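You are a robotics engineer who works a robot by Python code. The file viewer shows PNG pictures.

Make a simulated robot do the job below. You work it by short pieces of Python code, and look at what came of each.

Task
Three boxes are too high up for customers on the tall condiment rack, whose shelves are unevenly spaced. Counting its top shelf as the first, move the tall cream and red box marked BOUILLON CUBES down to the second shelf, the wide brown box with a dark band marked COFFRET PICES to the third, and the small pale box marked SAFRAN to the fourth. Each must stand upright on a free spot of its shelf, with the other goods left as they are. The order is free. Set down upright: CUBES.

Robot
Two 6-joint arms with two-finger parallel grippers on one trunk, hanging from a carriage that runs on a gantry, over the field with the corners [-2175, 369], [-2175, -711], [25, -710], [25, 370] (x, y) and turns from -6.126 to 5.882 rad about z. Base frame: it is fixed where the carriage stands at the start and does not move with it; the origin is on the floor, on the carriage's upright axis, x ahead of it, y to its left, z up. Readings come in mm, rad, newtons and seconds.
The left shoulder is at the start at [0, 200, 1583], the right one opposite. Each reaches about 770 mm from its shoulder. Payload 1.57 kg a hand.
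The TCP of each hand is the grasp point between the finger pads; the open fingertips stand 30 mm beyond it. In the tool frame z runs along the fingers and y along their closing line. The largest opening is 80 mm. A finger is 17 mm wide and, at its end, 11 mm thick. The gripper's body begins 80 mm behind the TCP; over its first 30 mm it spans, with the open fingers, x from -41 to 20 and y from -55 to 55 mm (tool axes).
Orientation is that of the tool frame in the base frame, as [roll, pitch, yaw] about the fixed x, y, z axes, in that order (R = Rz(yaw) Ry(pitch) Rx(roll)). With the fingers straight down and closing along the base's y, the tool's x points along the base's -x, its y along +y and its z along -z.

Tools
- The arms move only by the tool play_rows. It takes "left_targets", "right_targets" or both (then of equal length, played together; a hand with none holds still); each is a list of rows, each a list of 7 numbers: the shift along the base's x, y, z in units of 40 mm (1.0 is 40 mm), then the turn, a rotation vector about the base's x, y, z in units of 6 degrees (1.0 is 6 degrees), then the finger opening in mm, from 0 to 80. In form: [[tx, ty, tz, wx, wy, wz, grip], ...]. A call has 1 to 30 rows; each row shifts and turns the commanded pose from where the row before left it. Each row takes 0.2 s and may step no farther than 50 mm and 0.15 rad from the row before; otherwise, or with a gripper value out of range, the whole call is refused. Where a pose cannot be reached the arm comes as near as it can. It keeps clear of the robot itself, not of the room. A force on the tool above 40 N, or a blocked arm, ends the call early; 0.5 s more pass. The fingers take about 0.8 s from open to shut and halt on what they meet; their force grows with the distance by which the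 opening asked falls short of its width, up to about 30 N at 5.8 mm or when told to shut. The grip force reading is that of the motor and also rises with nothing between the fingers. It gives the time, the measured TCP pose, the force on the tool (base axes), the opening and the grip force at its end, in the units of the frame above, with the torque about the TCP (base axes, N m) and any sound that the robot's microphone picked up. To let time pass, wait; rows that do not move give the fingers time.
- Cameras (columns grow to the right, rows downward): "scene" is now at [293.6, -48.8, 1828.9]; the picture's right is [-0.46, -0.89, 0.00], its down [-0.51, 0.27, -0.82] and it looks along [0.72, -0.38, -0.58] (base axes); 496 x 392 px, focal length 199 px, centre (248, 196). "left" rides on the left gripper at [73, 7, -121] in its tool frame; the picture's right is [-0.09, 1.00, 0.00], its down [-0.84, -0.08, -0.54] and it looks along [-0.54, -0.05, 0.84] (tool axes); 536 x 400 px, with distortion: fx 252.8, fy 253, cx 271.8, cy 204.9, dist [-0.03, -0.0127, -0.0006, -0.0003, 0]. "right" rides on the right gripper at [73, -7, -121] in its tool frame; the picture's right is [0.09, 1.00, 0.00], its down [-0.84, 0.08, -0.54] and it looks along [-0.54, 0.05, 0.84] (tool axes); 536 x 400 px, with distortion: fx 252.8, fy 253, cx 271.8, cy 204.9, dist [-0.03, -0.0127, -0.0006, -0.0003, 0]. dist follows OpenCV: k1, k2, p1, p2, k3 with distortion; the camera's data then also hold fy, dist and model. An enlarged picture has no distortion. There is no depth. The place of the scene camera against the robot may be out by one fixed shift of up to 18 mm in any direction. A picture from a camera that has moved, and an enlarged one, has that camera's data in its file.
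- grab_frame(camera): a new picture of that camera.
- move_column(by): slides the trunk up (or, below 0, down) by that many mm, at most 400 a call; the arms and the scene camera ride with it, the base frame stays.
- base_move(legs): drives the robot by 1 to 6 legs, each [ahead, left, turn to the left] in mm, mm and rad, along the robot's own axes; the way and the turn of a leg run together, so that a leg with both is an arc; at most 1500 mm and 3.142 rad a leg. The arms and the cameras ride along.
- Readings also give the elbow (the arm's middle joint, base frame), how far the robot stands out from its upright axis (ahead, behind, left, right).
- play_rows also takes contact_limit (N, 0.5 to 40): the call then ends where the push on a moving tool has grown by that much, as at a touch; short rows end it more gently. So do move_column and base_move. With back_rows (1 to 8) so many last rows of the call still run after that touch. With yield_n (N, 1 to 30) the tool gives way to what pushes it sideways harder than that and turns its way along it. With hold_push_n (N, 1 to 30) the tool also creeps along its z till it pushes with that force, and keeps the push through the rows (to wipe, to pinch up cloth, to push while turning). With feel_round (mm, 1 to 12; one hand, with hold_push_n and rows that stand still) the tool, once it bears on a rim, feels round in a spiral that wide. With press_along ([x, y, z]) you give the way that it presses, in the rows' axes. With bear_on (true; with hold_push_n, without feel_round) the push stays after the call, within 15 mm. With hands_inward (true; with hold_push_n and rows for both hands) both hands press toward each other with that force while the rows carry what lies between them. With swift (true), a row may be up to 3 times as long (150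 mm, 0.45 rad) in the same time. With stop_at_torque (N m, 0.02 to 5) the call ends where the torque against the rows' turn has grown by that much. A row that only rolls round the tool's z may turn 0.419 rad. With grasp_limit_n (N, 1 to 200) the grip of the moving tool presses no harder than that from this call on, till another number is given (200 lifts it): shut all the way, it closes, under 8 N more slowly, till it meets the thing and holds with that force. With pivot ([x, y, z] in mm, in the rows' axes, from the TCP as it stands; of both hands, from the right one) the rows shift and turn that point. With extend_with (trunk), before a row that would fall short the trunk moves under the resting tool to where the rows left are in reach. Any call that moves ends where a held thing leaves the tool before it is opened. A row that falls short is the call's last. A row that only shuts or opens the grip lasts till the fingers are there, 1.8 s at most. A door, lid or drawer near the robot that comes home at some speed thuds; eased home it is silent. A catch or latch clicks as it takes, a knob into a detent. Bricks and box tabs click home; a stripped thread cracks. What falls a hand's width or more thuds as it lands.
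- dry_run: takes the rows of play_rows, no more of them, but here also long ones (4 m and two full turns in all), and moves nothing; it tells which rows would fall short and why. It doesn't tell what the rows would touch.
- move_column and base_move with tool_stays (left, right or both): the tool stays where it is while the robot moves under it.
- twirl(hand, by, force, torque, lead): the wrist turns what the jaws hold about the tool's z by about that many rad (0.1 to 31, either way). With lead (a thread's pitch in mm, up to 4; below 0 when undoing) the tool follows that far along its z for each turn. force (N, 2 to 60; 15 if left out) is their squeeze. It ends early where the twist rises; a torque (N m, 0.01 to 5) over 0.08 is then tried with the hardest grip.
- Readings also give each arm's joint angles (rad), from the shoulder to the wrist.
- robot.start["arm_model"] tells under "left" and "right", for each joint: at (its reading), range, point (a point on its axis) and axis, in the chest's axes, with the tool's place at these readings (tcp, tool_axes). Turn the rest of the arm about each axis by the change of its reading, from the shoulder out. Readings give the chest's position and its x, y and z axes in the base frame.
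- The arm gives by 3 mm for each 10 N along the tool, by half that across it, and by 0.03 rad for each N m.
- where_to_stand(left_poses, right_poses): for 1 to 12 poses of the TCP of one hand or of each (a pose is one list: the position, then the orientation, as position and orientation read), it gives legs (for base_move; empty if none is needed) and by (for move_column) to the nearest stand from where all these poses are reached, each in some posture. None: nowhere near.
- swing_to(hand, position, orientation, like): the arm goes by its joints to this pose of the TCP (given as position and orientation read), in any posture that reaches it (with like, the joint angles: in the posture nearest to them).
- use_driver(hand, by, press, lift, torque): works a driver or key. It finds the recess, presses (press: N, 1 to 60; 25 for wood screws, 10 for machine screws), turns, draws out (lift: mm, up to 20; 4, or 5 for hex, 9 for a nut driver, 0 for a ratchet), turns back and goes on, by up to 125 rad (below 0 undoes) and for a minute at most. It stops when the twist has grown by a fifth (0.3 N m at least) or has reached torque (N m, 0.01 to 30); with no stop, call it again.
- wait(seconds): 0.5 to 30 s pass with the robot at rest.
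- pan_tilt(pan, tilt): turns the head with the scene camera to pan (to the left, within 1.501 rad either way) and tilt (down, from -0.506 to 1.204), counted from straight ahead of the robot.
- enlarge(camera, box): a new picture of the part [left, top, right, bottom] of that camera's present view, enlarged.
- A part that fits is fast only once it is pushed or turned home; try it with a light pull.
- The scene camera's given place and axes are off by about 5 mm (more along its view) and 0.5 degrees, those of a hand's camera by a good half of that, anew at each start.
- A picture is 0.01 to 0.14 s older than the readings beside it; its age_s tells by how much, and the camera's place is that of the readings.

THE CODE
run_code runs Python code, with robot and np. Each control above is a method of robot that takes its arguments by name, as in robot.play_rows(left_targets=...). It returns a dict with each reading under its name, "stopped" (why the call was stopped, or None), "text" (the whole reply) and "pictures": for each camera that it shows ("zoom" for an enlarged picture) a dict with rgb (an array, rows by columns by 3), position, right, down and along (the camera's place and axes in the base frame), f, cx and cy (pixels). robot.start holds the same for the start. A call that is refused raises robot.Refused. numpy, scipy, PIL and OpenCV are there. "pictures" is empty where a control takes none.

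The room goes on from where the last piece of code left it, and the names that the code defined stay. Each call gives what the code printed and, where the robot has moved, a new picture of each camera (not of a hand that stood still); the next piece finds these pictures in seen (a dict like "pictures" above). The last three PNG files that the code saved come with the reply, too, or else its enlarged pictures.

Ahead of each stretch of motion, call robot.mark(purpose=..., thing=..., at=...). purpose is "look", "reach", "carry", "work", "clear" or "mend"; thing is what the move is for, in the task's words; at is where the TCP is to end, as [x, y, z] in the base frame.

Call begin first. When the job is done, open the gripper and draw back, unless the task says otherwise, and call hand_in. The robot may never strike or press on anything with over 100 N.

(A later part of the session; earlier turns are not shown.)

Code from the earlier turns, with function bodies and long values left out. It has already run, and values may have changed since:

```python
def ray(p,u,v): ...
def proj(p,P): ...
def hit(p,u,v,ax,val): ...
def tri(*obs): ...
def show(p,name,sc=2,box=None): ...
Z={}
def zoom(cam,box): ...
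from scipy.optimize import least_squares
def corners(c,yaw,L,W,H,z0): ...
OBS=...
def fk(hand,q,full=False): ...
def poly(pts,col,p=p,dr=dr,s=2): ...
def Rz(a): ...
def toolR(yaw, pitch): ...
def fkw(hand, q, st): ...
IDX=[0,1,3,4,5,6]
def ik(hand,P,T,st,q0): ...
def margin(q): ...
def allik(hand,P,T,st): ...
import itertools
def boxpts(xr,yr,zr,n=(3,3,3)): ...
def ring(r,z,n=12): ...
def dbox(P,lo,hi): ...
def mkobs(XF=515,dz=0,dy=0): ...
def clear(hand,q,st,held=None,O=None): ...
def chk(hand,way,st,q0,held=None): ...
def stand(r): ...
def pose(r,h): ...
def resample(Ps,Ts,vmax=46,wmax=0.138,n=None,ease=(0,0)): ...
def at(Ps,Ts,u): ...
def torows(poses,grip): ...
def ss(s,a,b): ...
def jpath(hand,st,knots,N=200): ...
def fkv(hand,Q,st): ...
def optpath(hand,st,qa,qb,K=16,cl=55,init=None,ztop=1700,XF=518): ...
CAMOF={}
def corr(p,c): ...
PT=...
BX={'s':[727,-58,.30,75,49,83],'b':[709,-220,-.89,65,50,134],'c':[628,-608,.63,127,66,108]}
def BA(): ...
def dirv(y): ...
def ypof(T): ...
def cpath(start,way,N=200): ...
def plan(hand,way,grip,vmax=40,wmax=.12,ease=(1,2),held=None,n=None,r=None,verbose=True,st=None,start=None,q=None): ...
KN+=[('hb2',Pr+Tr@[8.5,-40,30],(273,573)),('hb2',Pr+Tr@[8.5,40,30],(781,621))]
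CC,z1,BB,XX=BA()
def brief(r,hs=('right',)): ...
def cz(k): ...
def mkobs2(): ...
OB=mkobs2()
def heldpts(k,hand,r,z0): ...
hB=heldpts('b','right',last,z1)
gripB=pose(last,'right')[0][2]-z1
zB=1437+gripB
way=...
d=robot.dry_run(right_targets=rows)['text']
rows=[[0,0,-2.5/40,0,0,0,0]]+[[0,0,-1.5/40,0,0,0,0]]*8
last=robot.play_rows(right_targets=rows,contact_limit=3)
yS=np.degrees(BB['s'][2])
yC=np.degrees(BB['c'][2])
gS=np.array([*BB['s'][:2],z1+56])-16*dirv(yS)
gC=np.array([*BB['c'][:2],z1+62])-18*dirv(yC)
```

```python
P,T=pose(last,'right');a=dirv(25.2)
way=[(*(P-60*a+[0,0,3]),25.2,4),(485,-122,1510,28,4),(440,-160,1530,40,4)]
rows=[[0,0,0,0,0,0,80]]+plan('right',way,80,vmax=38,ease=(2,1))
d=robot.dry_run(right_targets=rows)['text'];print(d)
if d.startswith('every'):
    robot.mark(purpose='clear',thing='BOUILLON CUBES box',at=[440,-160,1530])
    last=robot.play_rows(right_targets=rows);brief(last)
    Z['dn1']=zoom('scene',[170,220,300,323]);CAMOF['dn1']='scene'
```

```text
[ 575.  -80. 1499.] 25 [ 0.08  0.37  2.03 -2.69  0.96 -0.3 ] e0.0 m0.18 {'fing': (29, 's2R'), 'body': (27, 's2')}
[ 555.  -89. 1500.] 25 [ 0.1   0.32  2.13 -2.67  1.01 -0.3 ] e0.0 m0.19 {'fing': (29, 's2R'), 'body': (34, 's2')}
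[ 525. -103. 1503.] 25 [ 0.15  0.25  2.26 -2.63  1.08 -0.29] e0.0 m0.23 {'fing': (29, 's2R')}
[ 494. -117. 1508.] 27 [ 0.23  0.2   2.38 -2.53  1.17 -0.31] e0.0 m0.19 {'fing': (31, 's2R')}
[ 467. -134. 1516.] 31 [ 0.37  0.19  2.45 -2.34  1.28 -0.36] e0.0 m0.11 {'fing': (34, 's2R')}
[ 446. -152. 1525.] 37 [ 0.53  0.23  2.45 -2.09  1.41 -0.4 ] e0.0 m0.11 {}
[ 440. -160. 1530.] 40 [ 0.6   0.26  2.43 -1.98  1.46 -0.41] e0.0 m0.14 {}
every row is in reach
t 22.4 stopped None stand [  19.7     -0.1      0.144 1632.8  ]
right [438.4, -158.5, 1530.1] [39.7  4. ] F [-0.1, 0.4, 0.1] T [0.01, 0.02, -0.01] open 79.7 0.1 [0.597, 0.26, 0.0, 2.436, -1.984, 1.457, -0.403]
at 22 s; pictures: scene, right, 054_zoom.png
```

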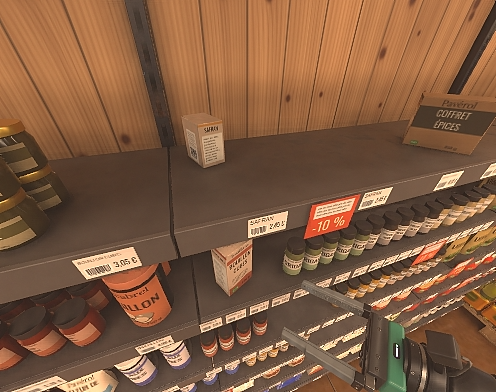

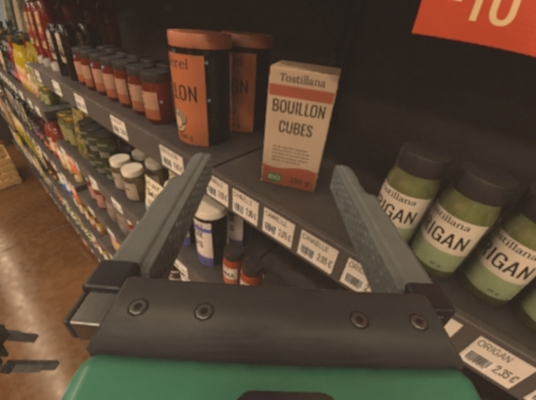

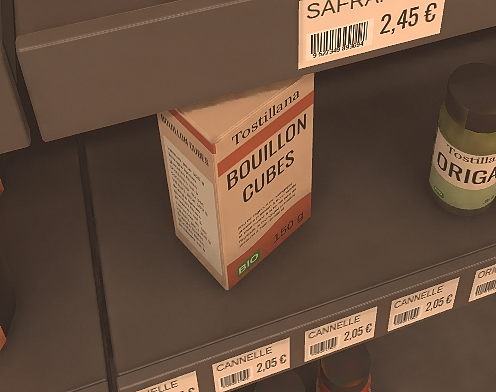

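```python
def leg(a,b):
    th=b[2]-a[2];d=(Rz(-a[2])@[b[0]-a[0],b[1]-a[1],0])[:2]
    if abs(th)>1e-4:
        V=np.array([[np.sin(th),-(1-np.cos(th))],[1-np.cos(th),np.sin(th)]])/th;d=np.linalg.solve(V,d)
    return [float(d[0]),float(d[1]),float(th)]
s0=stand(last);m=(6,-120,np.radians(-25));e=(19,-620,np.radians(-25))
legs=[leg(s0,m),leg(m,e)];print(legs)
robot.mark(purpose='reach',thing='SAFRAN box and COFFRET EPICES box',at=[float(x) for x in gC])
last=robot.base_move(legs=legs);brief(last,('left','right'))
last=robot.pan_tilt(pan=0.95,tilt=0.6);brief(last,())
```

```text
[[3.940070171822869, -122.32935915211672, -0.5807325089855941], [223.09113210182616, -447.65985611569596, 0.0]]
t 27.1 stopped None stand [  15.1   -619.7     -0.443 1632.7  ]
left [308.2, -538.0, 1049.1] [-25.3  61.4] F [0.3, -0.9, -0.1] T [0.0, 0.03, 0.07] open 79.8 0.0 [0.0, -0.429, 0.0, 1.726, 0.0, -0.796, 0.0]
right [275.4, -984.7, 1530.3] [6.3 4. ] F [0.7, 0.3, -0.2] T [-0.01, 0.04, 0.01] open 79.7 0.0 [0.597, 0.26, 0.0, 2.435, -1.983, 1.457, -0.403]
t 29.0 stopped None stand [  15.2   -620.1     -0.443 1632.7  ]
at 29 s; pictures: scene, right, left
```

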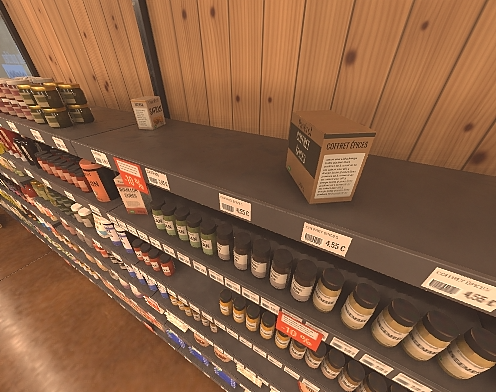

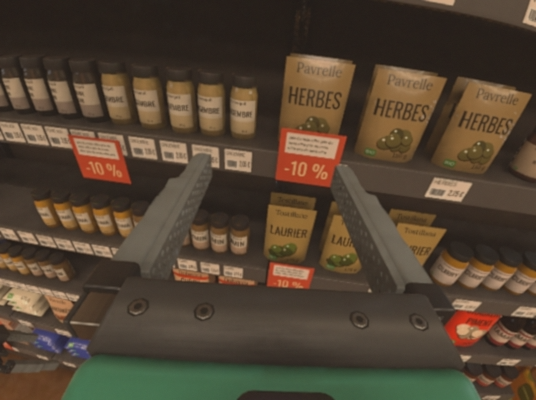

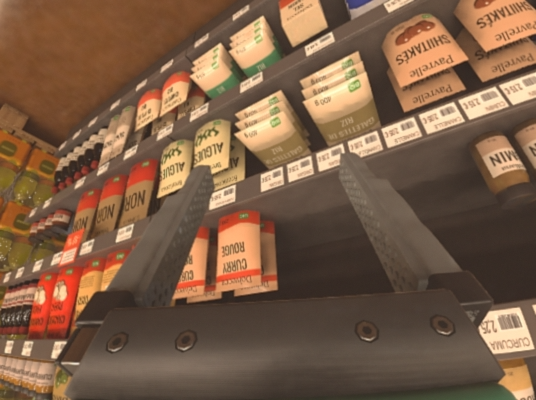

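```python
S3=dict(seen)
HEAD={k:0.0 for k in Z}
for k in('s1','b1','c1','r1','c2','c3','c4','ft','arm','p2','dn1'): HEAD[k]=0.1443
def zz(name,cam,box,sc=2):
    Z[name]=zoom(cam,box);CAMOF[name]=cam;HEAD[name]=stand(last)[2];show(Z[name],name+'.png',sc)
zz('c5','scene',[262,102,400,211]);zz('s5','scene',[105,88,200,163]);zz('l5','left',[200,130,536,380])
```

```text
at 29 s; pictures: c5.png, s5.png, l5.png
```

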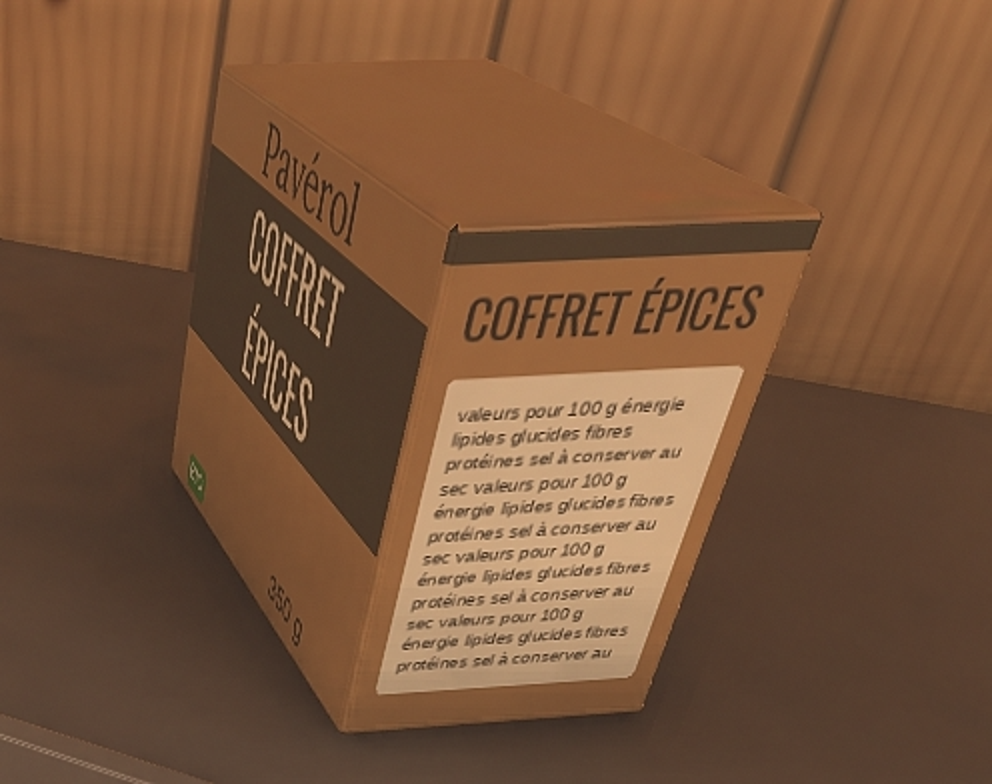

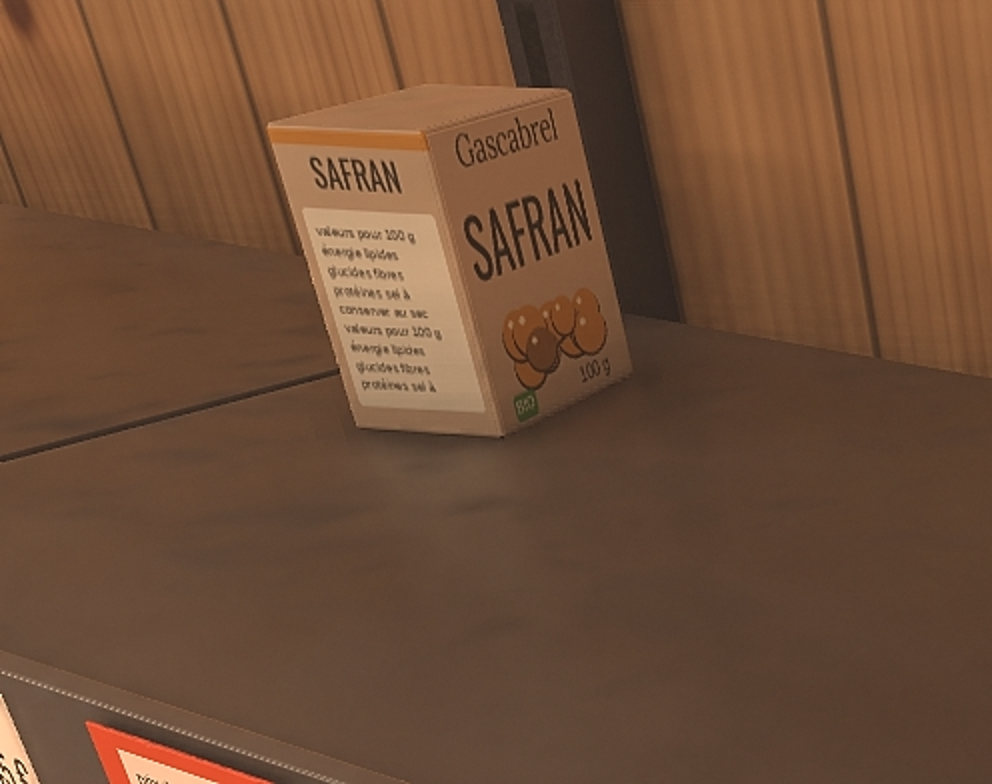

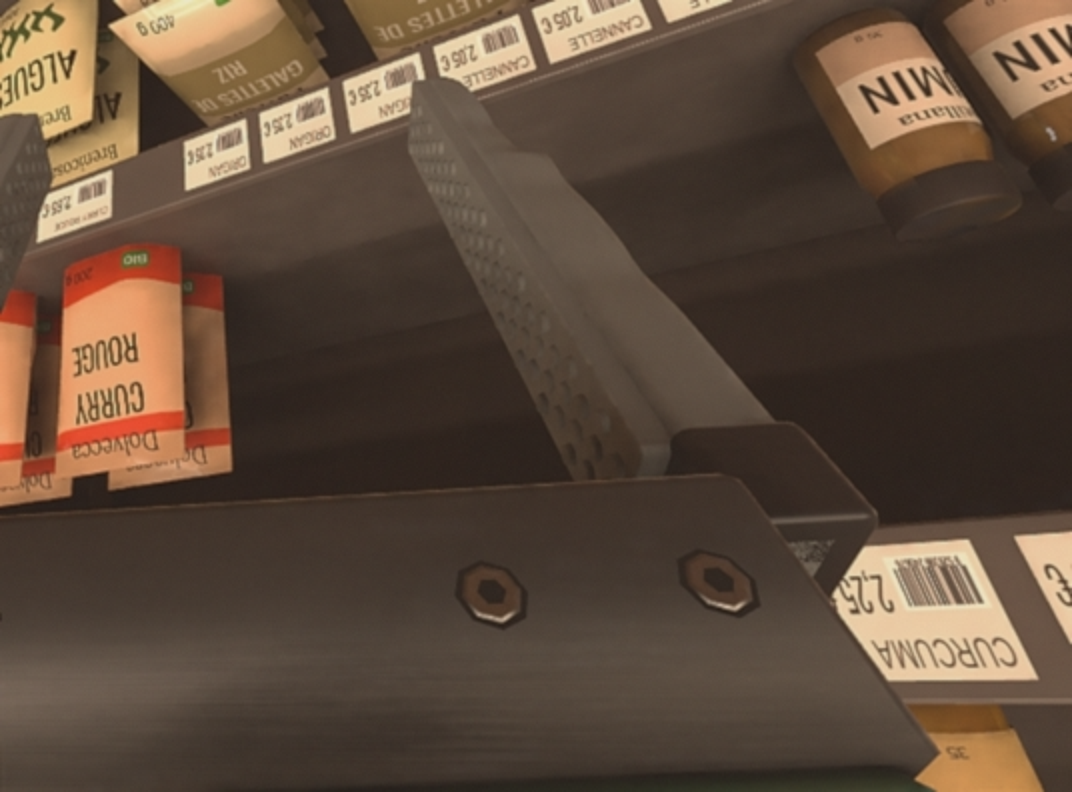

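```python
OBS['c'].append(('c5',dict(nlb=(341,733),nrb=(643,710),flb=(171,468),nlt=(453,225),nrt=(824,213),flt=(222,66),frt=(492,58))))
OBS['s'].append(('s5',dict(nlb=(357,428),nrb=(502,437),frb=(633,373),nlt=(267,123),nrt=(423,130),frt=(569,89),flt=(425,83))))
def corr2(k,C):
    q=corr(Z[k],C[CAMOF[k]])
    if CAMOF[k]=='scene': q['position']=q['position']+Rz(HEAD[k])@C['sh']
    return q
def BA():
    names=list(PT);cams=['scene','right','left'];bk=list(BX)
    x0=np.concatenate([np.zeros(21),[1688],np.concatenate([BX[k] for k in bk]),np.concatenate([tri(*[(Z[p],u/2,v/2) for p,u,v in PT[n]])[0] for n in names])])
    def un(x):
        C={c:x[6*i:6*i+6] for i,c in enumerate(cams)};C['sh']=x[18:21];B={k:x[22+6*i:28+6*i] for i,k in enumerate(bk)};o=22+6*len(bk)
        return C,x[21],B,{n:x[o+3*i:o+3*i+3] for i,n in enumerate(names)}
    def f(x):
        C,z0,B,X=un(x);cache={}
        def e(p,P,uv,sg=.8):
            if p not in cache: cache[p]=corr2(p,C)
            q=cache[p];dep=(P-q['position'])@q['along']
            return (proj(q,P)-np.array(uv)/2)/q['f']*dep/np.hypot(sg,dep*.002)
        R=[C['sh']/10,C['scene'][:3]/[4,4,7],C['scene'][3:]/.009,C['right'][:3]/2,C['right'][3:]/.005,C['left'][:3]/2,C['left'][3:]/.005]
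        for k in bk:
            cs=corners(B[k][:2],*B[k][2:],z0)
            R+=[e(p,cs[n],uv) for p,d in OBS[k] for n,uv in d.items()]
        R+=[e(p,P,uv,1.2) for p,P,uv in KN]
        R+=[e(p,X[n],(u,v)) for n in names for p,u,v in PT[n]]
        return np.concatenate(R)
    r=least_squares(f,x0,x_scale='jac');C,z0,B,X=un(r.x)
    print('rms',np.sqrt(np.mean(r.fun**2)),'max',np.abs(r.fun).max(),'z0',z0,'sh',C['sh'])
    for c in cams: print(c,C[c][:3],np.degrees(C[c][3:]))
    for k in B: print(k,B[k],np.degrees(B[k][2]))
    return C,z0,B,X
CC,z1,BB,XX=BA()
def cz(k): return corr2(k,CC)
print('s3 rail top',hit(cz('l5'),1000/2,703/2,0,524),'bot',hit(cz('l5'),1000/2,517/2,0,524),'s4 rail',hit(cz('l5'),600/2,62/2,0,524))
print('curry',hit(cz('l5'),181/2,249/2,2,894),'cumin',hit(cz('l5'),795/2,55/2,2,894))
st=stand(last)
yS=np.degrees(BB['s'][2]);yC=np.degrees(BB['c'][2])
gS=np.array([*BB['s'][:2],z1+56])-16*dirv(yS);gC=np.array([*BB['c'][:2],z1+62])-18*dirv(yC)
preS=gS-120*dirv(yS)+[0,0,14];preC=gC-140*dirv(yC)+[0,0,12]
qL=chk('left',[(*gS,yS-1,6),(*preS,yS-1,6)],st,[1.1,1.5,0,.8,-2.6,1,-.3])
qR=chk('right',[(*gC,yC,4),(*preC,yC,4)],st,[-.5,1.5,0,.8,-2.4,1,-.5])
```

```text
rms 0.49310387025590635 max 2.244010467424105 z0 1688.004338962265 sh [ 8.641 -1.505 -4.553]
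scene [3.446 0.072 3.708] [-0.101 -0.193 -0.442]
right [ 0.016  1.693 -1.784] [-0.208 -0.241 -0.425]
left [ 0.353 -0.26   0.738] [0.006 0.205 0.109]
s [733.335 -53.284   0.319  73.653  49.465  84.663] 18.275915268645125
b [ 715.823 -216.376   -0.858   68.929   50.239  134.884] -49.18230002940147
c [ 637.01  -611.45     0.639  130.259   69.763  109.941] 36.61005058439726
s3 rail top [ 524.    -411.567 1152.395] bot [ 524.    -391.13  1105.024] s4 rail [ 524.    -445.151  898.47 ]
curry [ 580.784 -715.042  894.   ] cumin [ 578.584 -361.364  894.   ]
(np.float64(718.1419153216402), np.float64(-58.30140468465939), np.float64(1744.004338962265), np.float64(17.275915268645125), 6) [ 1.11  1.53  0.69 -2.64  0.82 -0.4 ] e0.0 m0.22 {'fing': (44, 's1'), 'body': (23, 's1'), 'fore': (33, 's1')}
(np.float64(604.1950293672468), np.float64(-95.93260425757293), np.float64(1758.004338962265), np.float64(17.275915268645125), 6) [ 1.21  1.25  1.59 -2.68  1.4  -0.14] e0.0 m0.19 {'body': (38, 's1')}
(np.float64(622.5611772514525), np.float64(-622.1843160457219), np.float64(1750.004338962265), np.float64(36.61005058439726), 4) [-0.53  1.54  0.65 -2.38  0.86 -0.6 ] e0.0 m0.48 {'body': (25, 's1')}
(np.float64(510.1813746698503), np.float64(-705.6755130171399), np.float64(1762.004338962265), np.float64(36.61005058439726), 4) [-0.35  1.24  1.59 -2.4   1.41 -0.21] e0.0 m0.47 {}
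at 29 s; pictures: none, as the robot has not moved
```

```python
OB['s3']=([523,-3000,1103],[830,3000,1152])
preS=gS-150*dirv(yS)+[0,0,22]
qe,e=ik('left',preS,toolR(yS-1,6),st,qL);qs=np.array(last['left_joint angles'])
knots=[(0,qs),(.3,[0.7,-.2,0,1.7,-.3,0.0,0]),(.65,[1.4,.6,0,1.9,-1.5,1.0,0]),(1,qe)]
Qi,_,_=jpath('left',st,knots)
Qk,c=optpath('left',st,qs,qe,K=18,cl=50,init=Qi[np.linspace(0,199,19).astype(int)],ztop=1688,XF=523);print(c)
QL,PsL,TsL=jpath('left',st,list(zip(np.linspace(0,1,len(Qk)),Qk)),N=300)
U=resample(PsL,TsL,48,.145);print(len(U)-1)
for u in U:
    q=QL[int(round(u))];c=clear('left',q,st)
    print(PsL[int(round(u))].round(),q[IDX].round(2),min((v[0],k,v[1]) for k,v in c.items()))
```

```text
48.06377794849391
25
[ 308. -538. 1050.] [ 0.   -0.43  1.73  0.   -0.8   0.  ] (187, 'fing', 's3')
[ 321. -509. 1067.] [ 0.03 -0.46  1.8  -0.15 -0.82 -0.  ] (164, 'fing', 's3')
[ 332. -484. 1083.] [ 0.06 -0.48  1.85 -0.29 -0.82 -0.  ] (147, 'fing', 's3')
[ 343. -457. 1102.] [ 0.09 -0.5   1.89 -0.43 -0.81 -0.01] (133, 'fing', 's3')
[ 353. -433. 1120.] [ 0.12 -0.52  1.92 -0.57 -0.8  -0.02] (124, 'fing', 's3')
[ 363. -409. 1142.] [ 0.16 -0.53  1.94 -0.71 -0.77 -0.02] (116, 'fing', 's3')
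[ 372. -386. 1166.] [ 0.21 -0.54  1.96 -0.86 -0.74 -0.02] (116, 'fing', 's3')
[ 381. -365. 1191.] [ 0.27 -0.54  1.97 -1.01 -0.69 -0.02] (122, 'fing', 's3')
[ 389. -346. 1218.] [ 0.34 -0.53  1.98 -1.15 -0.64 -0.02] (113, 'fing', 's3')
[ 396. -328. 1247.] [ 0.44 -0.53  2.   -1.29 -0.55 -0.03] (110, 'fing', 's3')
[ 403. -308. 1279.] [ 0.57 -0.51  2.03 -1.4  -0.42 -0.05] (105, 'fing', 's2')
[ 411. -285. 1317.] [ 0.75 -0.49  2.08 -1.42 -0.24 -0.15] (83, 'fing', 's2')
[ 416. -262. 1354.] [ 0.93 -0.44  2.11 -1.42 -0.04 -0.25] (77, 'fing', 's2')
[ 420. -238. 1393.] [ 1.1  -0.37  2.12 -1.42  0.17 -0.32] (76, 'fing', 's2')
[ 421. -219. 1426.] [ 1.23 -0.3   2.13 -1.43  0.33 -0.35] (66, 'fing', 's2')
[ 421. -197. 1468.] [ 1.35 -0.19  2.14 -1.47  0.48 -0.33] (63, 'fing', 's2')
[ 422. -177. 1511.] [ 1.44 -0.06  2.16 -1.56  0.6  -0.26] (74, 'fing', 's2')
[ 423. -159. 1556.] [ 1.5   0.08  2.18 -1.67  0.7  -0.17] (75, 'fing', 'tag')
[ 424. -145. 1599.] [ 1.55  0.23  2.19 -1.76  0.79 -0.08] (70, 'fing', 'tag')
[ 427. -130. 1644.] [ 1.58  0.4   2.19 -1.86  0.89 -0.  ] (63, 'fing', 's1')
[ 437. -123. 1690.] [ 1.59  0.59  2.17 -1.96  1.    0.07] (53, 'fing', 's1')
[ 449. -112. 1730.] [ 1.58  0.77  2.11 -2.06  1.12  0.1 ] (52, 'fing', 's1')
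[ 478. -108. 1760.] [ 1.52  0.95  2.03 -2.19  1.24  0.09] (61, 'fing', 's1')
[ 509. -105. 1769.] [ 1.44  1.06  1.94 -2.33  1.35  0.05] (66, 'fing', 's1')
[ 542. -105. 1770.] [ 1.34  1.15  1.84 -2.48  1.45 -0.02] (60, 'body', 'tag')
[ 576. -105. 1766.] [ 1.24  1.24  1.72 -2.65  1.51 -0.09] (46, 'body', 'tag')
at 29 s; pictures: none, as the robot has not moved
```

```python
nS=gS-78*dirv(yS)+[0,0,3];nC=gC-98*dirv(yC)+[0,0,2]
P2,T2=cpath((PsL[-1],TsL[-1]),[(*nS,yS-1,6)],N=25)
PA=PsL+P2[1:];TA=TsL+T2[1:];J6=np.concatenate([QL[:,5],np.full(24,1.4)])
best=None
for ea in itertools.product(range(4),(1,2,3)):
    U=resample(PA,TA,48,.145,n=30,ease=ea)
    poses=[at(PA,TA,u) for u in U];poses[0]=pose(last,'left');rw=torows(poses,80);a=np.array(rw)
    ok=np.linalg.norm(a[:,:3],axis=1).max()*40<49.5 and np.linalg.norm(a[:,3:6],axis=1).max()*np.pi/30<.149
    m=min(abs(np.interp(u,np.arange(len(J6)),J6)) for u in U)
    if ok and (best is None or m>best[0]): best=(m,ea,rw)
print(best[:2]);rowsL=best[2]
rowsR=plan('right',[(350,-905,1640,20,4),(425,-805,1748,34,4),(*(gC-160*dirv(yC)+[0,0,14]),yC,4),(*nC,yC,4)],80,n=30,ease=(4,5))
print(robot.dry_run(left_targets=rowsL,right_targets=rowsR)['text'])
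```

```text
(np.float64(0.08548668310065016), (0, 1))
[ 277. -983. 1533.] 7 [ 0.59  0.27  2.43 -1.99  1.46 -0.39] e0.0 m0.13 {}
[ 281. -980. 1539.] 7 [ 0.57  0.29  2.44 -1.99  1.47 -0.37] e0.0 m0.13 {}
[ 287. -974. 1547.] 8 [ 0.55  0.33  2.44 -2.    1.48 -0.34] e0.0 m0.13 {}
[ 295. -966. 1559.] 10 [ 0.51  0.37  2.44 -2.01  1.5  -0.29] e0.0 m0.13 {}
[ 304. -956. 1573.] 12 [ 0.47  0.43  2.43 -2.03  1.52 -0.25] e0.0 m0.13 {}
[ 313. -946. 1587.] 13 [ 0.43  0.49  2.43 -2.04  1.54 -0.2 ] e0.0 m0.14 {}
[ 323. -936. 1600.] 15 [ 0.39  0.55  2.41 -2.05  1.55 -0.16] e0.0 m0.15 {}
[ 332. -926. 1614.] 17 [ 0.35  0.6   2.39 -2.06  1.57 -0.13] e0.0 m0.17 {}
[ 341. -915. 1628.] 18 [ 0.31  0.66  2.37 -2.07  1.58 -0.1 ] e0.0 m0.20 {}
[ 351. -904. 1641.] 20 [ 0.27  0.71  2.34 -2.08  1.6  -0.07] e0.0 m0.22 {}
[ 359. -894. 1655.] 22 [ 0.23  0.77  2.31 -2.09  1.61 -0.05] e0.0 m0.26 {}
[ 367. -883. 1669.] 24 [ 0.2   0.82  2.27 -2.09  1.62 -0.04] e0.0 m0.29 {}
[ 375. -873. 1684.] 26 [ 0.17  0.88  2.23 -2.09  1.62 -0.03] e0.0 m0.34 {}
[ 383. -862. 1698.] 27 [ 0.13  0.93  2.18 -2.09  1.63 -0.02] e0.0 m0.38 {}
[ 391. -851. 1712.] 29 [ 0.1   0.99  2.13 -2.09  1.63 -0.02] e0.0 m0.38 {}
[ 400. -839. 1725.] 31 [ 0.06  1.03  2.08 -2.1   1.63 -0.02] e0.0 m0.38 {}
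[ 409. -826. 1736.] 32 [ 0.02  1.08  2.03 -2.11  1.62 -0.03] e0.0 m0.39 {}
[ 420. -812. 1745.] 34 [-0.02  1.11  1.98 -2.14  1.61 -0.04] e0.0 m0.40 {}
[ 431. -797. 1751.] 34 [-0.07  1.13  1.94 -2.17  1.6  -0.06] e0.0 m0.41 {}
[ 442. -782. 1755.] 35 [-0.12  1.15  1.89 -2.21  1.58 -0.08] e0.0 m0.43 {}
[ 453. -766. 1758.] 36 [-0.17  1.17  1.85 -2.25  1.56 -0.1 ] e0.0 m0.45 {}
[ 465. -751. 1761.] 36 [-0.21  1.19  1.8  -2.29  1.54 -0.12] e0.0 m0.47 {}
[ 477. -735. 1763.] 36 [-0.26  1.2   1.74 -2.32  1.51 -0.14] e0.0 m0.50 {}
[ 491. -721. 1764.] 37 [-0.3   1.22  1.68 -2.36  1.47 -0.17] e0.0 m0.50 {}
[ 505. -708. 1763.] 37 [-0.34  1.23  1.61 -2.39  1.42 -0.2 ] e0.0 m0.47 {}
[ 518. -698. 1760.] 37 [-0.37  1.24  1.55 -2.41  1.38 -0.23] e0.0 m0.45 {}
[ 528. -691. 1757.] 37 [-0.38  1.25  1.5  -2.42  1.34 -0.25] e0.0 m0.44 {}
[ 536. -686. 1755.] 37 [-0.4   1.26  1.46 -2.43  1.31 -0.27] e0.0 m0.43 {}
[ 541. -682. 1753.] 37 [-0.41  1.26  1.43 -2.44  1.29 -0.29] e0.0 m0.43 {'body': (33, 's1')}
[ 544. -681. 1752.] 37 [-0.41  1.26  1.41 -2.44  1.28 -0.3 ] e0.0 m0.43 {'body': (31, 's1')}
every row is in reach
at 29 s; pictures: scene
```

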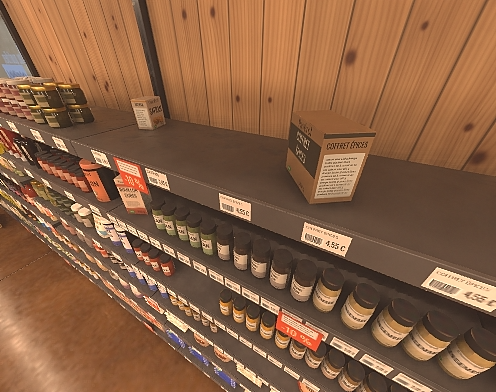

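```python
robot.mark(purpose='reach',thing='SAFRAN box (left hand) and COFFRET EPICES box (right hand)',at=[float(x) for x in gS])
last=robot.play_rows(left_targets=rowsL,right_targets=rowsR);brief(last,('left','right'))
zz('ls','left',[150,40,400,227]);zz('rc','right',[140,30,420,239])
```

```text
t 35.8 stopped None stand [  15.2   -620.1     -0.443 1632.7  ]
left [644.4, -83.5, 1748.1] [17.4  5.9] F [0.4, -0.1, 0.3] T [0.01, -0.03, 0.01] open 79.8 0.1 [1.164, 1.283, 0.0, 1.375, -2.7, 1.236, -0.197]
right [545.6, -680.9, 1751.7] [36.2  3.9] F [0.0, 0.5, 0.4] T [0.0, -0.01, -0.04] open 79.7 0.1 [-0.414, 1.262, 0.0, 1.414, -2.443, 1.276, -0.291]
at 36 s; pictures: scene, right, left, ls.png, rc.png
```

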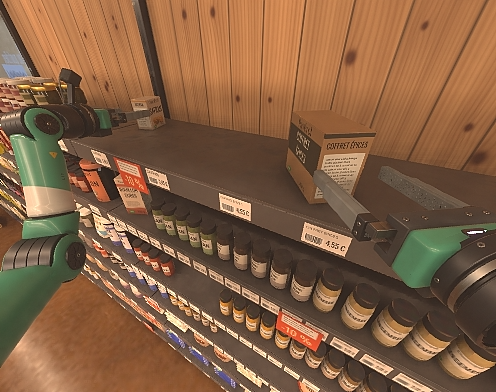

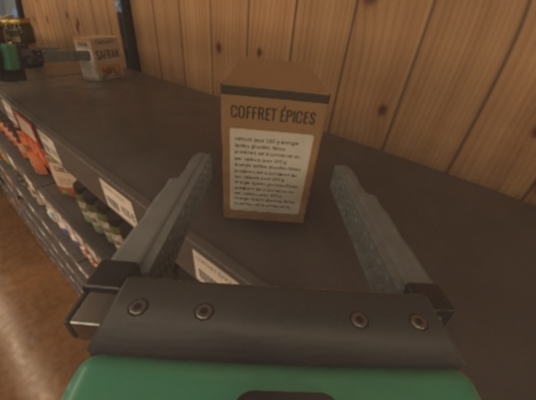

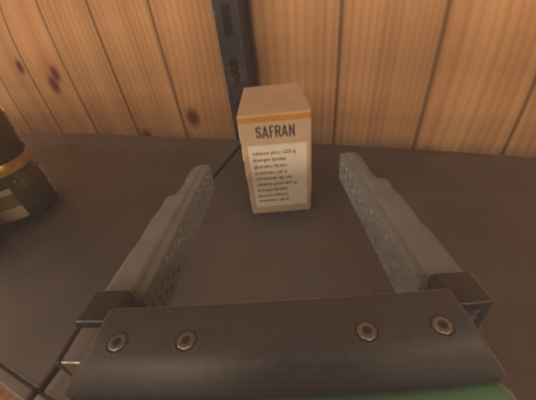

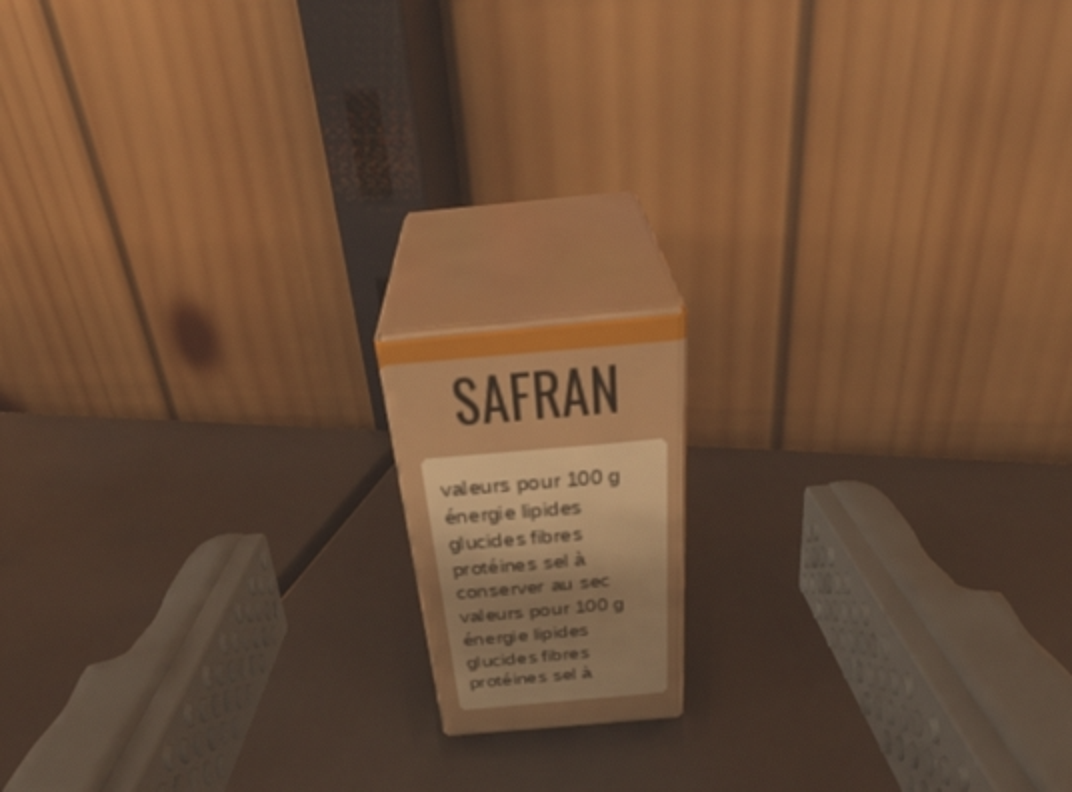

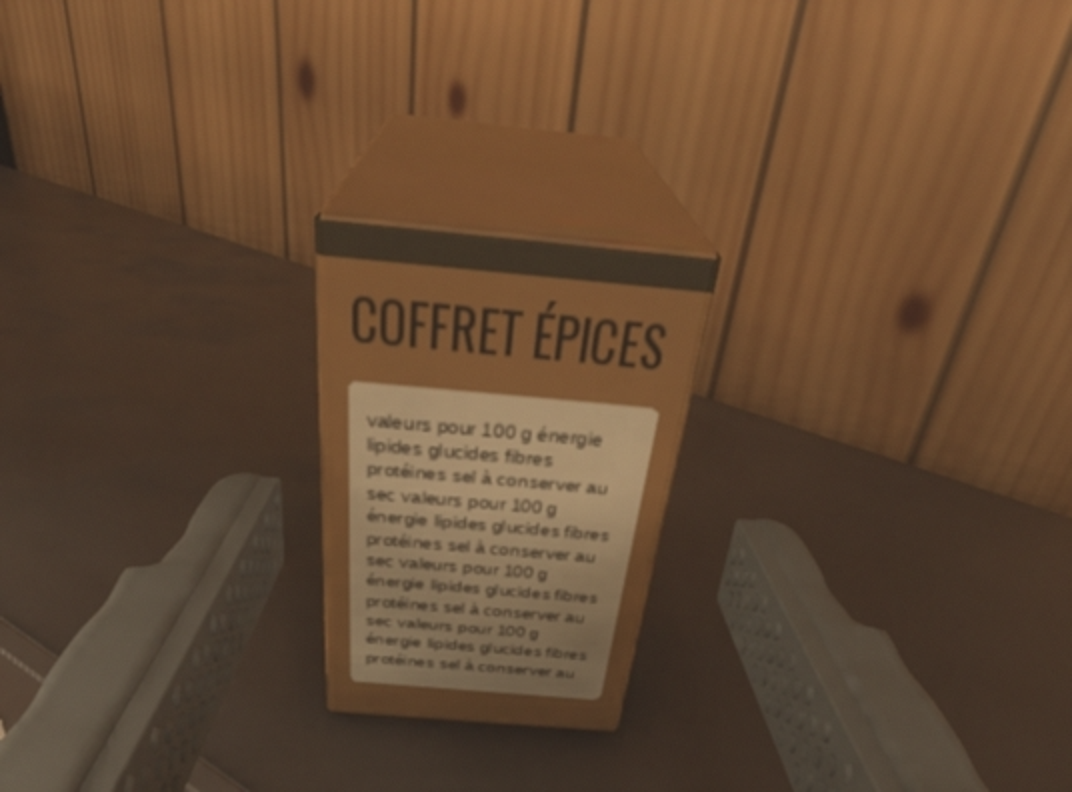

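```python
oS=dict(nlb=(443,736),nrb=(683,715),nlt=(375,337),nrt=(686,302),flt=(407,212),frt=(631,192))
oC=dict(nlb=(328,712),nrb=(619,731),nlt=(315,213),nrt=(721,253),flt=(397,114),frt=(630,137))
OBS['s'].append(('ls',oS));OBS['c'].append(('rc',oC))
Pl,Tl=pose(last,'left');Pr,Tr=pose(last,'right')
KN+=[('ls',Pl+Tl@[8.5,-40,30],(265,534)),('ls',Pl+Tl@[8.5,40,30],(805,487)),('rc',Pr+Tr@[8.5,-40,30],(280,478)),('rc',Pr+Tr@[8.5,40,30],(736,520))]
CC,z1,BB,XX=BA()
FIT={}
for k,pn,o,(P,T) in(('s','ls',oS,(Pl,Tl)),('c','rc',oC,(Pr,Tr))):
    p=cz(pn)
    def f(x):
        C=corners(x[:2],x[2],*BB[k][3:],x[3]);return np.concatenate([2*proj(p,C[n])-uv for n,uv in o.items()])
    r_=least_squares(f,[*BB[k][:3],z1]);FIT[k]=r_.x
    print(k,r_.x,np.degrees(r_.x[2]),np.abs(r_.fun).max(),'tool',T.T@(np.array([*r_.x[:2],P[2]])-P),'BA',T.T@(np.array([*BB[k][:2],P[2]])-P))
    print('tips',[(2*proj(p,P+T@[8.5,s*40,30])).round() for s in(-1,1)])
```

```text
rms 0.5856861734579597 max 2.4690538210681403 z0 1688.675797171051 sh [ 7.214 -2.242 -3.282]
scene [ 3.24  -0.897  6.869] [-0.155 -0.128 -0.378]
right [ 0.288  1.997 -1.964] [-0.228 -0.158 -0.283]
left [-3.215  1.458  4.694] [-0.118  0.007  0.079]
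s [732.982 -55.81    0.318  73.449  49.252  84.338] 18.201214589589338
b [ 715.249 -218.001   -0.86    68.574   50.096  134.158] -49.2777631822385
c [ 636.093 -610.472    0.642  129.513   68.749  109.386] 36.788398840780935
s [ 732.346  -56.316    0.32  1689.127] 18.346536103234367 3.455157025557696 tool [ 9.44   0.44  91.565] BA [ 9.519  0.148 92.32 ]
tips [array([277., 531.]), array([802., 485.])]
c [ 636.679 -609.824    0.646 1688.441] 36.993926718688215 5.519070639942811 tool [  7.816  -3.478 115.213] BA [  7.759  -3.303 114.359]
tips [array([287., 480.]), array([734., 520.])]
at 36 s; pictures: none, as the robot has not moved
```

```python
yS,yC=18.2,36.9
gS=np.array([732.6,-56.1,1744.5])-17*dirv(yS);gC=np.array([636.4,-610.3,1750.5])-15*dirv(yC)
rowsL=plan('left',[(*gS,yS,6)],80,n=7,ease=(1,2))
rowsR=plan('right',[(*(gC-85*dirv(yC)+[0,0,1]),yC,4),(*gC,yC,4)],80,n=7,ease=(1,2))
tail=[[0,0,0,0,0,0,80],[0,0,0,0,0,0,0]]
d=robot.dry_run(left_targets=rowsL,right_targets=rowsR)['text'];print(d)
if d.startswith('every'):
    last=robot.play_rows(left_targets=rowsL+tail,right_targets=rowsR+tail,grasp_limit_n=22);brief(last,('left','right'))
```

```text
[ 651.  -81. 1748.] 18 [ 1.16  1.3   1.33 -2.71  1.2  -0.21] e0.0 m0.16 {'body': (27, 's1')}
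[ 664.  -77. 1747.] 18 [ 1.14  1.32  1.25 -2.71  1.15 -0.23] e0.0 m0.15 {'body': (26, 's1')}
[ 677.  -73. 1746.] 18 [ 1.13  1.36  1.15 -2.72  1.08 -0.25] e0.0 m0.15 {'body': (26, 's1')}
[ 690.  -69. 1746.] 18 [ 1.12  1.39  1.04 -2.71  1.02 -0.27] e0.0 m0.15 {'body': (25, 's1')}
[ 703.  -65. 1745.] 18 [ 1.11  1.44  0.91 -2.71  0.94 -0.3 ] e0.0 m0.15 {'body': (24, 's1')}
[ 712.  -63. 1745.] 18 [ 1.1   1.48  0.81 -2.7   0.88 -0.33] e0.0 m0.16 {'body': (24, 's1'), 'fore': (34, 's1')}
[ 716.  -61. 1744.] 18 [ 1.1   1.5   0.75 -2.69  0.85 -0.35] e0.0 m0.17 {'body': (24, 's1'), 'fore': (32, 's1')}
[ 552. -674. 1752.] 37 [-0.42  1.28  1.36 -2.44  1.25 -0.32] e0.0 m0.42 {'body': (28, 's1')}
[ 566. -662. 1751.] 37 [-0.45  1.31  1.26 -2.45  1.19 -0.35] e0.0 m0.41 {'body': (28, 's1')}
[ 580. -651. 1751.] 37 [-0.47  1.35  1.15 -2.45  1.12 -0.39] e0.0 m0.41 {'body': (28, 's1')}
[ 594. -640. 1751.] 37 [-0.5   1.4   1.02 -2.45  1.05 -0.44] e0.0 m0.42 {'body': (28, 's1')}
[ 609. -629. 1751.] 37 [-0.52  1.46  0.85 -2.42  0.96 -0.51] e0.0 m0.44 {'body': (27, 's1')}
[ 619. -623. 1751.] 37 [-0.53  1.52  0.7  -2.39  0.89 -0.58] e0.0 m0.47 {'body': (26, 's1')}
[ 624. -619. 1750.] 37 [-0.53  1.56  0.6  -2.36  0.84 -0.63] e0.0 m0.50 {'body': (26, 's1')}
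every row is in reach
t 39.1 stopped None stand [  15.2   -620.1     -0.443 1632.7  ]
left [716.5, -59.8, 1744.2] [18.3  6.2] F [-0.5, -0.2, 0.7] T [0.02, 0.0, 0.03] open 49.1 20.4 [1.098, 1.503, 0.0, 0.757, -2.69, 0.855, -0.347]
right [623.6, -618.9, 1751.3] [37.2  4. ] F [0.3, -0.8, 0.9] T [0.02, -0.08, 0.01] open 69.1 18.6 [-0.531, 1.552, 0.0, 0.621, -2.363, 0.857, -0.625]
at 39 s; pictures: scene, right, left
```

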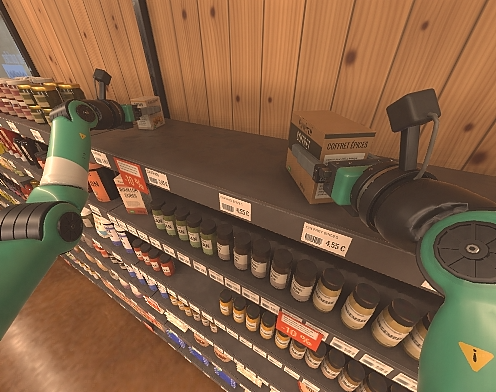

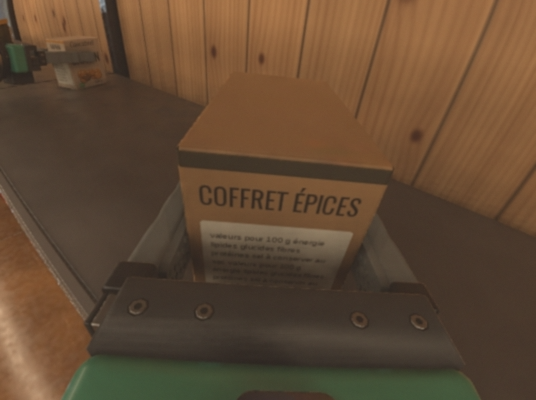

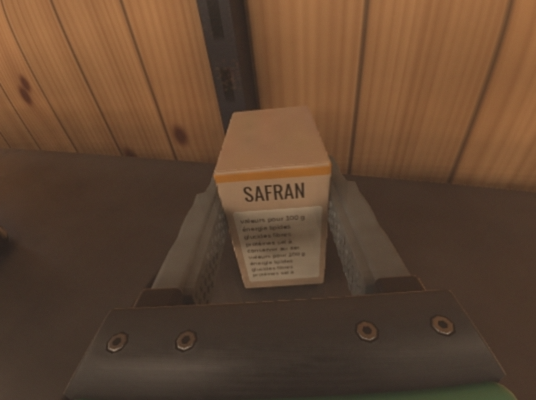

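```python
G=dict(seen)
hS=heldpts('s','left',last,1688.5);hC=heldpts('c','right',last,1688.5)
gripS=pose(last,'left')[0][2]-1688.5;gripC=pose(last,'right')[0][2]-1688.5;print(gripS,gripC)
pS=ypof(pose(last,'left')[1])[1];pC=ypof(pose(last,'right')[1])[1]
wayL=[(709,-62,1760,18,pS),(600,-90,1772,13,pS),(470,-112,1774,3,pS),(432,-135,1735,-2,pS),(428,-260,1560,-12,pS),(430,-445,1375,-23,pS)]
wayR=[(618,-623,1767,37,pC),(540,-690,1778,37,pC),(425,-790,1780,36,pC),(392,-812,1740,33,pC),(392,-812,1634,26,pC)]
rowsL=plan('left',wayL,0,vmax=40,ease=(2,2),held=hS);n=len(rowsL);qLe=plan.q;eL=plan.end
rowsR=plan('right',wayR,0,n=n,ease=(2,2),held=hC);qRe=plan.q
st=stand(last);st2=(*st[:3],st[3]-400);st3=(st[0],-170,st[2],st[3]-400)
print('place L');chk('left',[(430,-445,975,-23,pS),(500,-470,972,-23,pS),(583,-500,895+gripS+9,-23,pS)],st2,qLe,hS)
print('place R');chk('right',[(392,-362,1234,26,pC),(500,-322,1232,24,pC),(606,-277,1151+gripC+9,23,pC)],st3,qRe,hC)
print(n,robot.dry_run(left_targets=rowsL,right_targets=rowsR)['text'])
```

```text
55.700000000000045 62.799999999999955
[ 712.  -61. 1756.] 18 [ 1.1   1.53  0.75 -2.69  0.87 -0.34] e0.0 m0.17 {'held': (12, 's1')}
[ 690.  -67. 1765.] 17 [ 1.13  1.47  0.96 -2.69  1.02 -0.29] e0.0 m0.17 {'held': (21, 's1')}
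[ 653.  -77. 1770.] 16 [ 1.17  1.38  1.22 -2.65  1.2  -0.25] e0.0 m0.21 {'held': (26, 's1')}
[ 616.  -86. 1771.] 14 [ 1.23  1.32  1.42 -2.58  1.34 -0.21] e0.0 m0.28 {'held': (28, 's1')}
[ 579.  -94. 1773.] 12 [ 1.3   1.29  1.58 -2.49  1.46 -0.17] e0.0 m0.38 {'held': (29, 's1')}
[ 541.  -99. 1773.] 9 [ 1.39  1.26  1.69 -2.36  1.54 -0.14] e0.0 m0.46 {'held': (30, 's1')}
[ 503. -104. 1774.] 6 [ 1.49  1.25  1.77 -2.21  1.61 -0.1 ] e0.0 m0.38 {'held': (30, 's1')}
[ 466. -113. 1773.] 3 [ 1.59  1.24  1.84 -2.04  1.65 -0.06] e0.0 m0.28 {'held': (30, 's1')}
[ 439. -126. 1751.] -1 [ 1.67  1.16  1.94 -1.91  1.66 -0.05] e0.0 m0.20 {'held': (31, 's1')}
[ 431. -145. 1719.] -3 [ 1.68  1.05  2.04 -1.85  1.66 -0.05] e0.0 m0.19 {}
[ 430. -166. 1687.] -5 [ 1.67  0.93  2.14 -1.83  1.66 -0.07] e0.0 m0.20 {}
[ 429. -187. 1656.] -7 [ 1.65  0.82  2.23 -1.82  1.66 -0.1 ] e0.0 m0.22 {}
[ 428. -210. 1625.] -9 [ 1.63  0.69  2.31 -1.82  1.65 -0.14] e0.0 m0.24 {}
[ 428. -233. 1594.] -10 [ 1.6   0.56  2.38 -1.82  1.63 -0.19] e0.0 m0.18 {}
[ 428. -256. 1564.] -12 [ 1.57  0.43  2.43 -1.83  1.61 -0.27] e0.0 m0.13 {}
[ 428. -281. 1535.] -13 [ 1.53  0.3   2.47 -1.84  1.58 -0.36] e0.0 m0.09 {}
[ 428. -307. 1507.] -15 [ 1.49  0.16  2.49 -1.85  1.54 -0.47] e0.0 m0.07 {}
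[ 428. -333. 1479.] -17 [ 1.43  0.03  2.5  -1.87  1.49 -0.59] e0.0 m0.07 {}
[ 428. -360. 1452.] -18 [ 1.36 -0.1   2.48 -1.89  1.42 -0.71] e0.0 m0.08 {}
[ 429. -388. 1426.] -20 [ 1.27 -0.21  2.45 -1.91  1.34 -0.84] e0.0 m0.11 {}
[ 429. -416. 1400.] -21 [ 1.16 -0.31  2.41 -1.92  1.23 -0.95] e0.0 m0.16 {}
[ 430. -435. 1383.] -22 [ 1.08 -0.36  2.37 -1.93  1.14 -1.02] e0.0 m0.20 {}
[ 430. -445. 1375.] -23 [ 1.03 -0.38  2.35 -1.93  1.09 -1.05] e0.0 m0.22 {}
[ 622. -620. 1758.] 37 [-0.53  1.58  0.6  -2.36  0.86 -0.62] e0.0 m0.50 {'body': (33, 's1'), 'held': (7, 's1')}
[ 615. -625. 1768.] 37 [-0.52  1.56  0.68 -2.4   0.91 -0.57] e0.0 m0.47 {'held': (17, 's1')}
[ 600. -638. 1773.] 37 [-0.5   1.49  0.89 -2.43  1.02 -0.47] e0.0 m0.43 {'held': (22, 's1')}
[ 584. -652. 1775.] 37 [-0.47  1.44  1.04 -2.44  1.11 -0.41] e0.0 m0.42 {'held': (24, 's1')}
[ 568. -665. 1777.] 37 [-0.44  1.4   1.18 -2.44  1.19 -0.36] e0.0 m0.42 {'held': (26, 's1')}
[ 553. -679. 1778.] 37 [-0.41  1.36  1.29 -2.43  1.26 -0.32] e0.0 m0.44 {'held': (27, 's1')}
[ 537. -693. 1778.] 37 [-0.38  1.33  1.39 -2.41  1.32 -0.28] e0.0 m0.46 {'held': (27, 's1')}
[ 521. -707. 1779.] 37 [-0.34  1.31  1.48 -2.38  1.38 -0.25] e0.0 m0.48 {'held': (28, 's1')}
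[ 505. -721. 1779.] 37 [-0.3   1.29  1.56 -2.35  1.43 -0.21] e0.0 m0.51 {'held': (28, 's1')}
[ 490. -735. 1779.] 37 [-0.26  1.27  1.64 -2.32  1.48 -0.18] e0.0 m0.53 {'held': (28, 's1')}
[ 474. -749. 1780.] 37 [-0.22  1.25  1.7  -2.28  1.52 -0.14] e0.0 m0.48 {'held': (29, 's1')}
[ 459. -763. 1780.] 37 [-0.17  1.24  1.77 -2.24  1.56 -0.11] e0.0 m0.45 {'held': (29, 's1')}
[ 443. -776. 1780.] 36 [-0.13  1.23  1.83 -2.19  1.59 -0.07] e0.0 m0.41 {'held': (29, 's1')}
[ 426. -789. 1780.] 36 [-0.08  1.23  1.88 -2.15  1.62 -0.03] e0.0 m0.38 {'held': (31, 's1')}
[ 410. -800. 1773.] 35 [-0.03  1.2   1.96 -2.11  1.65  0.01] e0.0 m0.36 {}
[ 398. -808. 1758.] 34 [-0.    1.14  2.04 -2.1   1.66  0.03] e0.0 m0.34 {}
[ 392. -812. 1739.] 33 [ 0.01  1.08  2.11 -2.11  1.67  0.04] e0.0 m0.34 {}
[ 392. -812. 1718.] 31 [ 0.    1.    2.17 -2.15  1.66  0.02] e0.0 m0.35 {}
[ 392. -812. 1697.] 30 [-0.01  0.93  2.22 -2.18  1.64  0.  ] e0.0 m0.35 {}
[ 392. -812. 1676.] 29 [-0.02  0.85  2.26 -2.22  1.62 -0.03] e0.0 m0.31 {}
[ 392. -812. 1655.] 27 [-0.03  0.77  2.29 -2.26  1.59 -0.06] e0.0 m0.27 {}
[ 392. -812. 1641.] 26 [-0.04  0.72  2.31 -2.28  1.57 -0.08] e0.0 m0.25 {}
[ 392. -812. 1634.] 26 [-0.04  0.69  2.32 -2.29  1.56 -0.1 ] e0.0 m0.25 {}
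place L
(430, -445, 975, -23, np.float64(6.17508454899601)) [ 1.03 -0.38  2.35 -1.93  1.09 -1.05] e0.0 m0.22 {'held': (43, 's4')}
(500, -470, 972, -23, np.float64(6.17508454899601)) [ 0.73 -0.2   2.19 -2.15  0.86 -0.87] e0.0 m0.37 {'held': (22, 's4')}
(583, -500, np.float64(959.7), -23, np.float64(6.17508454899601)) [ 0.54  0.04  1.89 -2.28  0.68 -0.79] e0.0 m0.58 {'body': (34, 's4'), 'cam': (43, 's3'), 'held': (10, 's4')}
place R
(392, -362, 1234, 26, np.float64(4.044727496621348)) [-0.04  0.69  2.32 -2.29  1.56 -0.1 ] e0.0 m0.25 {}
(500, -322, 1232, 24, np.float64(4.044727496621348)) [-0.27  0.81  1.9  -2.53  1.29 -0.24] e0.0 m0.34 {'fing': (30, 's3R'), 'held': (17, 's3')}
(606, -277, np.float64(1222.8), 23, np.float64(4.044727496621348)) [-0.41  1.02  1.31 -2.59  0.91 -0.4 ] e0.0 m0.28 {'fing': (36, 's3R'), 'body': (30, 's3R'), 'held': (8, 's3')}
23 every row is in reach
at 39 s; pictures: scene
```

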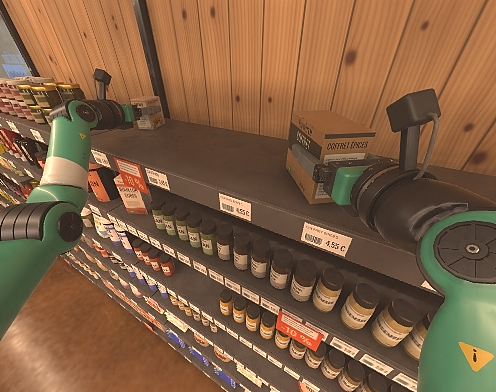

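```python
wayR=[(618,-623,1768,37,pC),(540,-702,1779,37,pC),(432,-822,1779,36,pC),(400,-848,1735,33,pC),(392,-822,1634,26,pC)]
rowsR=plan('right',wayR,0,n=n,ease=(2,2),held=hC,verbose=False)
d=robot.dry_run(left_targets=rowsL,right_targets=rowsR)['text'];print(d)
if d.startswith('every'):
    robot.mark(purpose='carry',thing='SAFRAN box (left hand) and COFFRET EPICES box (right hand)',at=[583,-500,951])
    last=robot.play_rows(left_targets=rowsL,right_targets=rowsR);brief(last,('left','right'))
```

```text
every row is in reach
t 44.9 stopped None stand [  15.    -620.1     -0.443 1632.7  ]
left [430.0, -445.8, 1374.3] [-23.4   6. ] F [0.2, -0.3, -1.6] T [0.03, 0.0, 0.02] open 48.9 19.6 [1.03, -0.38, 0.0, 2.344, -1.92, 1.091, -1.059]
right [388.5, -821.3, 1633.3] [25.9  3.9] F [-3.8, -0.7, -0.1] T [-0.03, -0.13, 0.02] open 69.0 16.9 [-0.007, 0.689, 0.0, 2.316, -2.255, 1.55, -0.11]
at 45 s; pictures: scene, right, left
```

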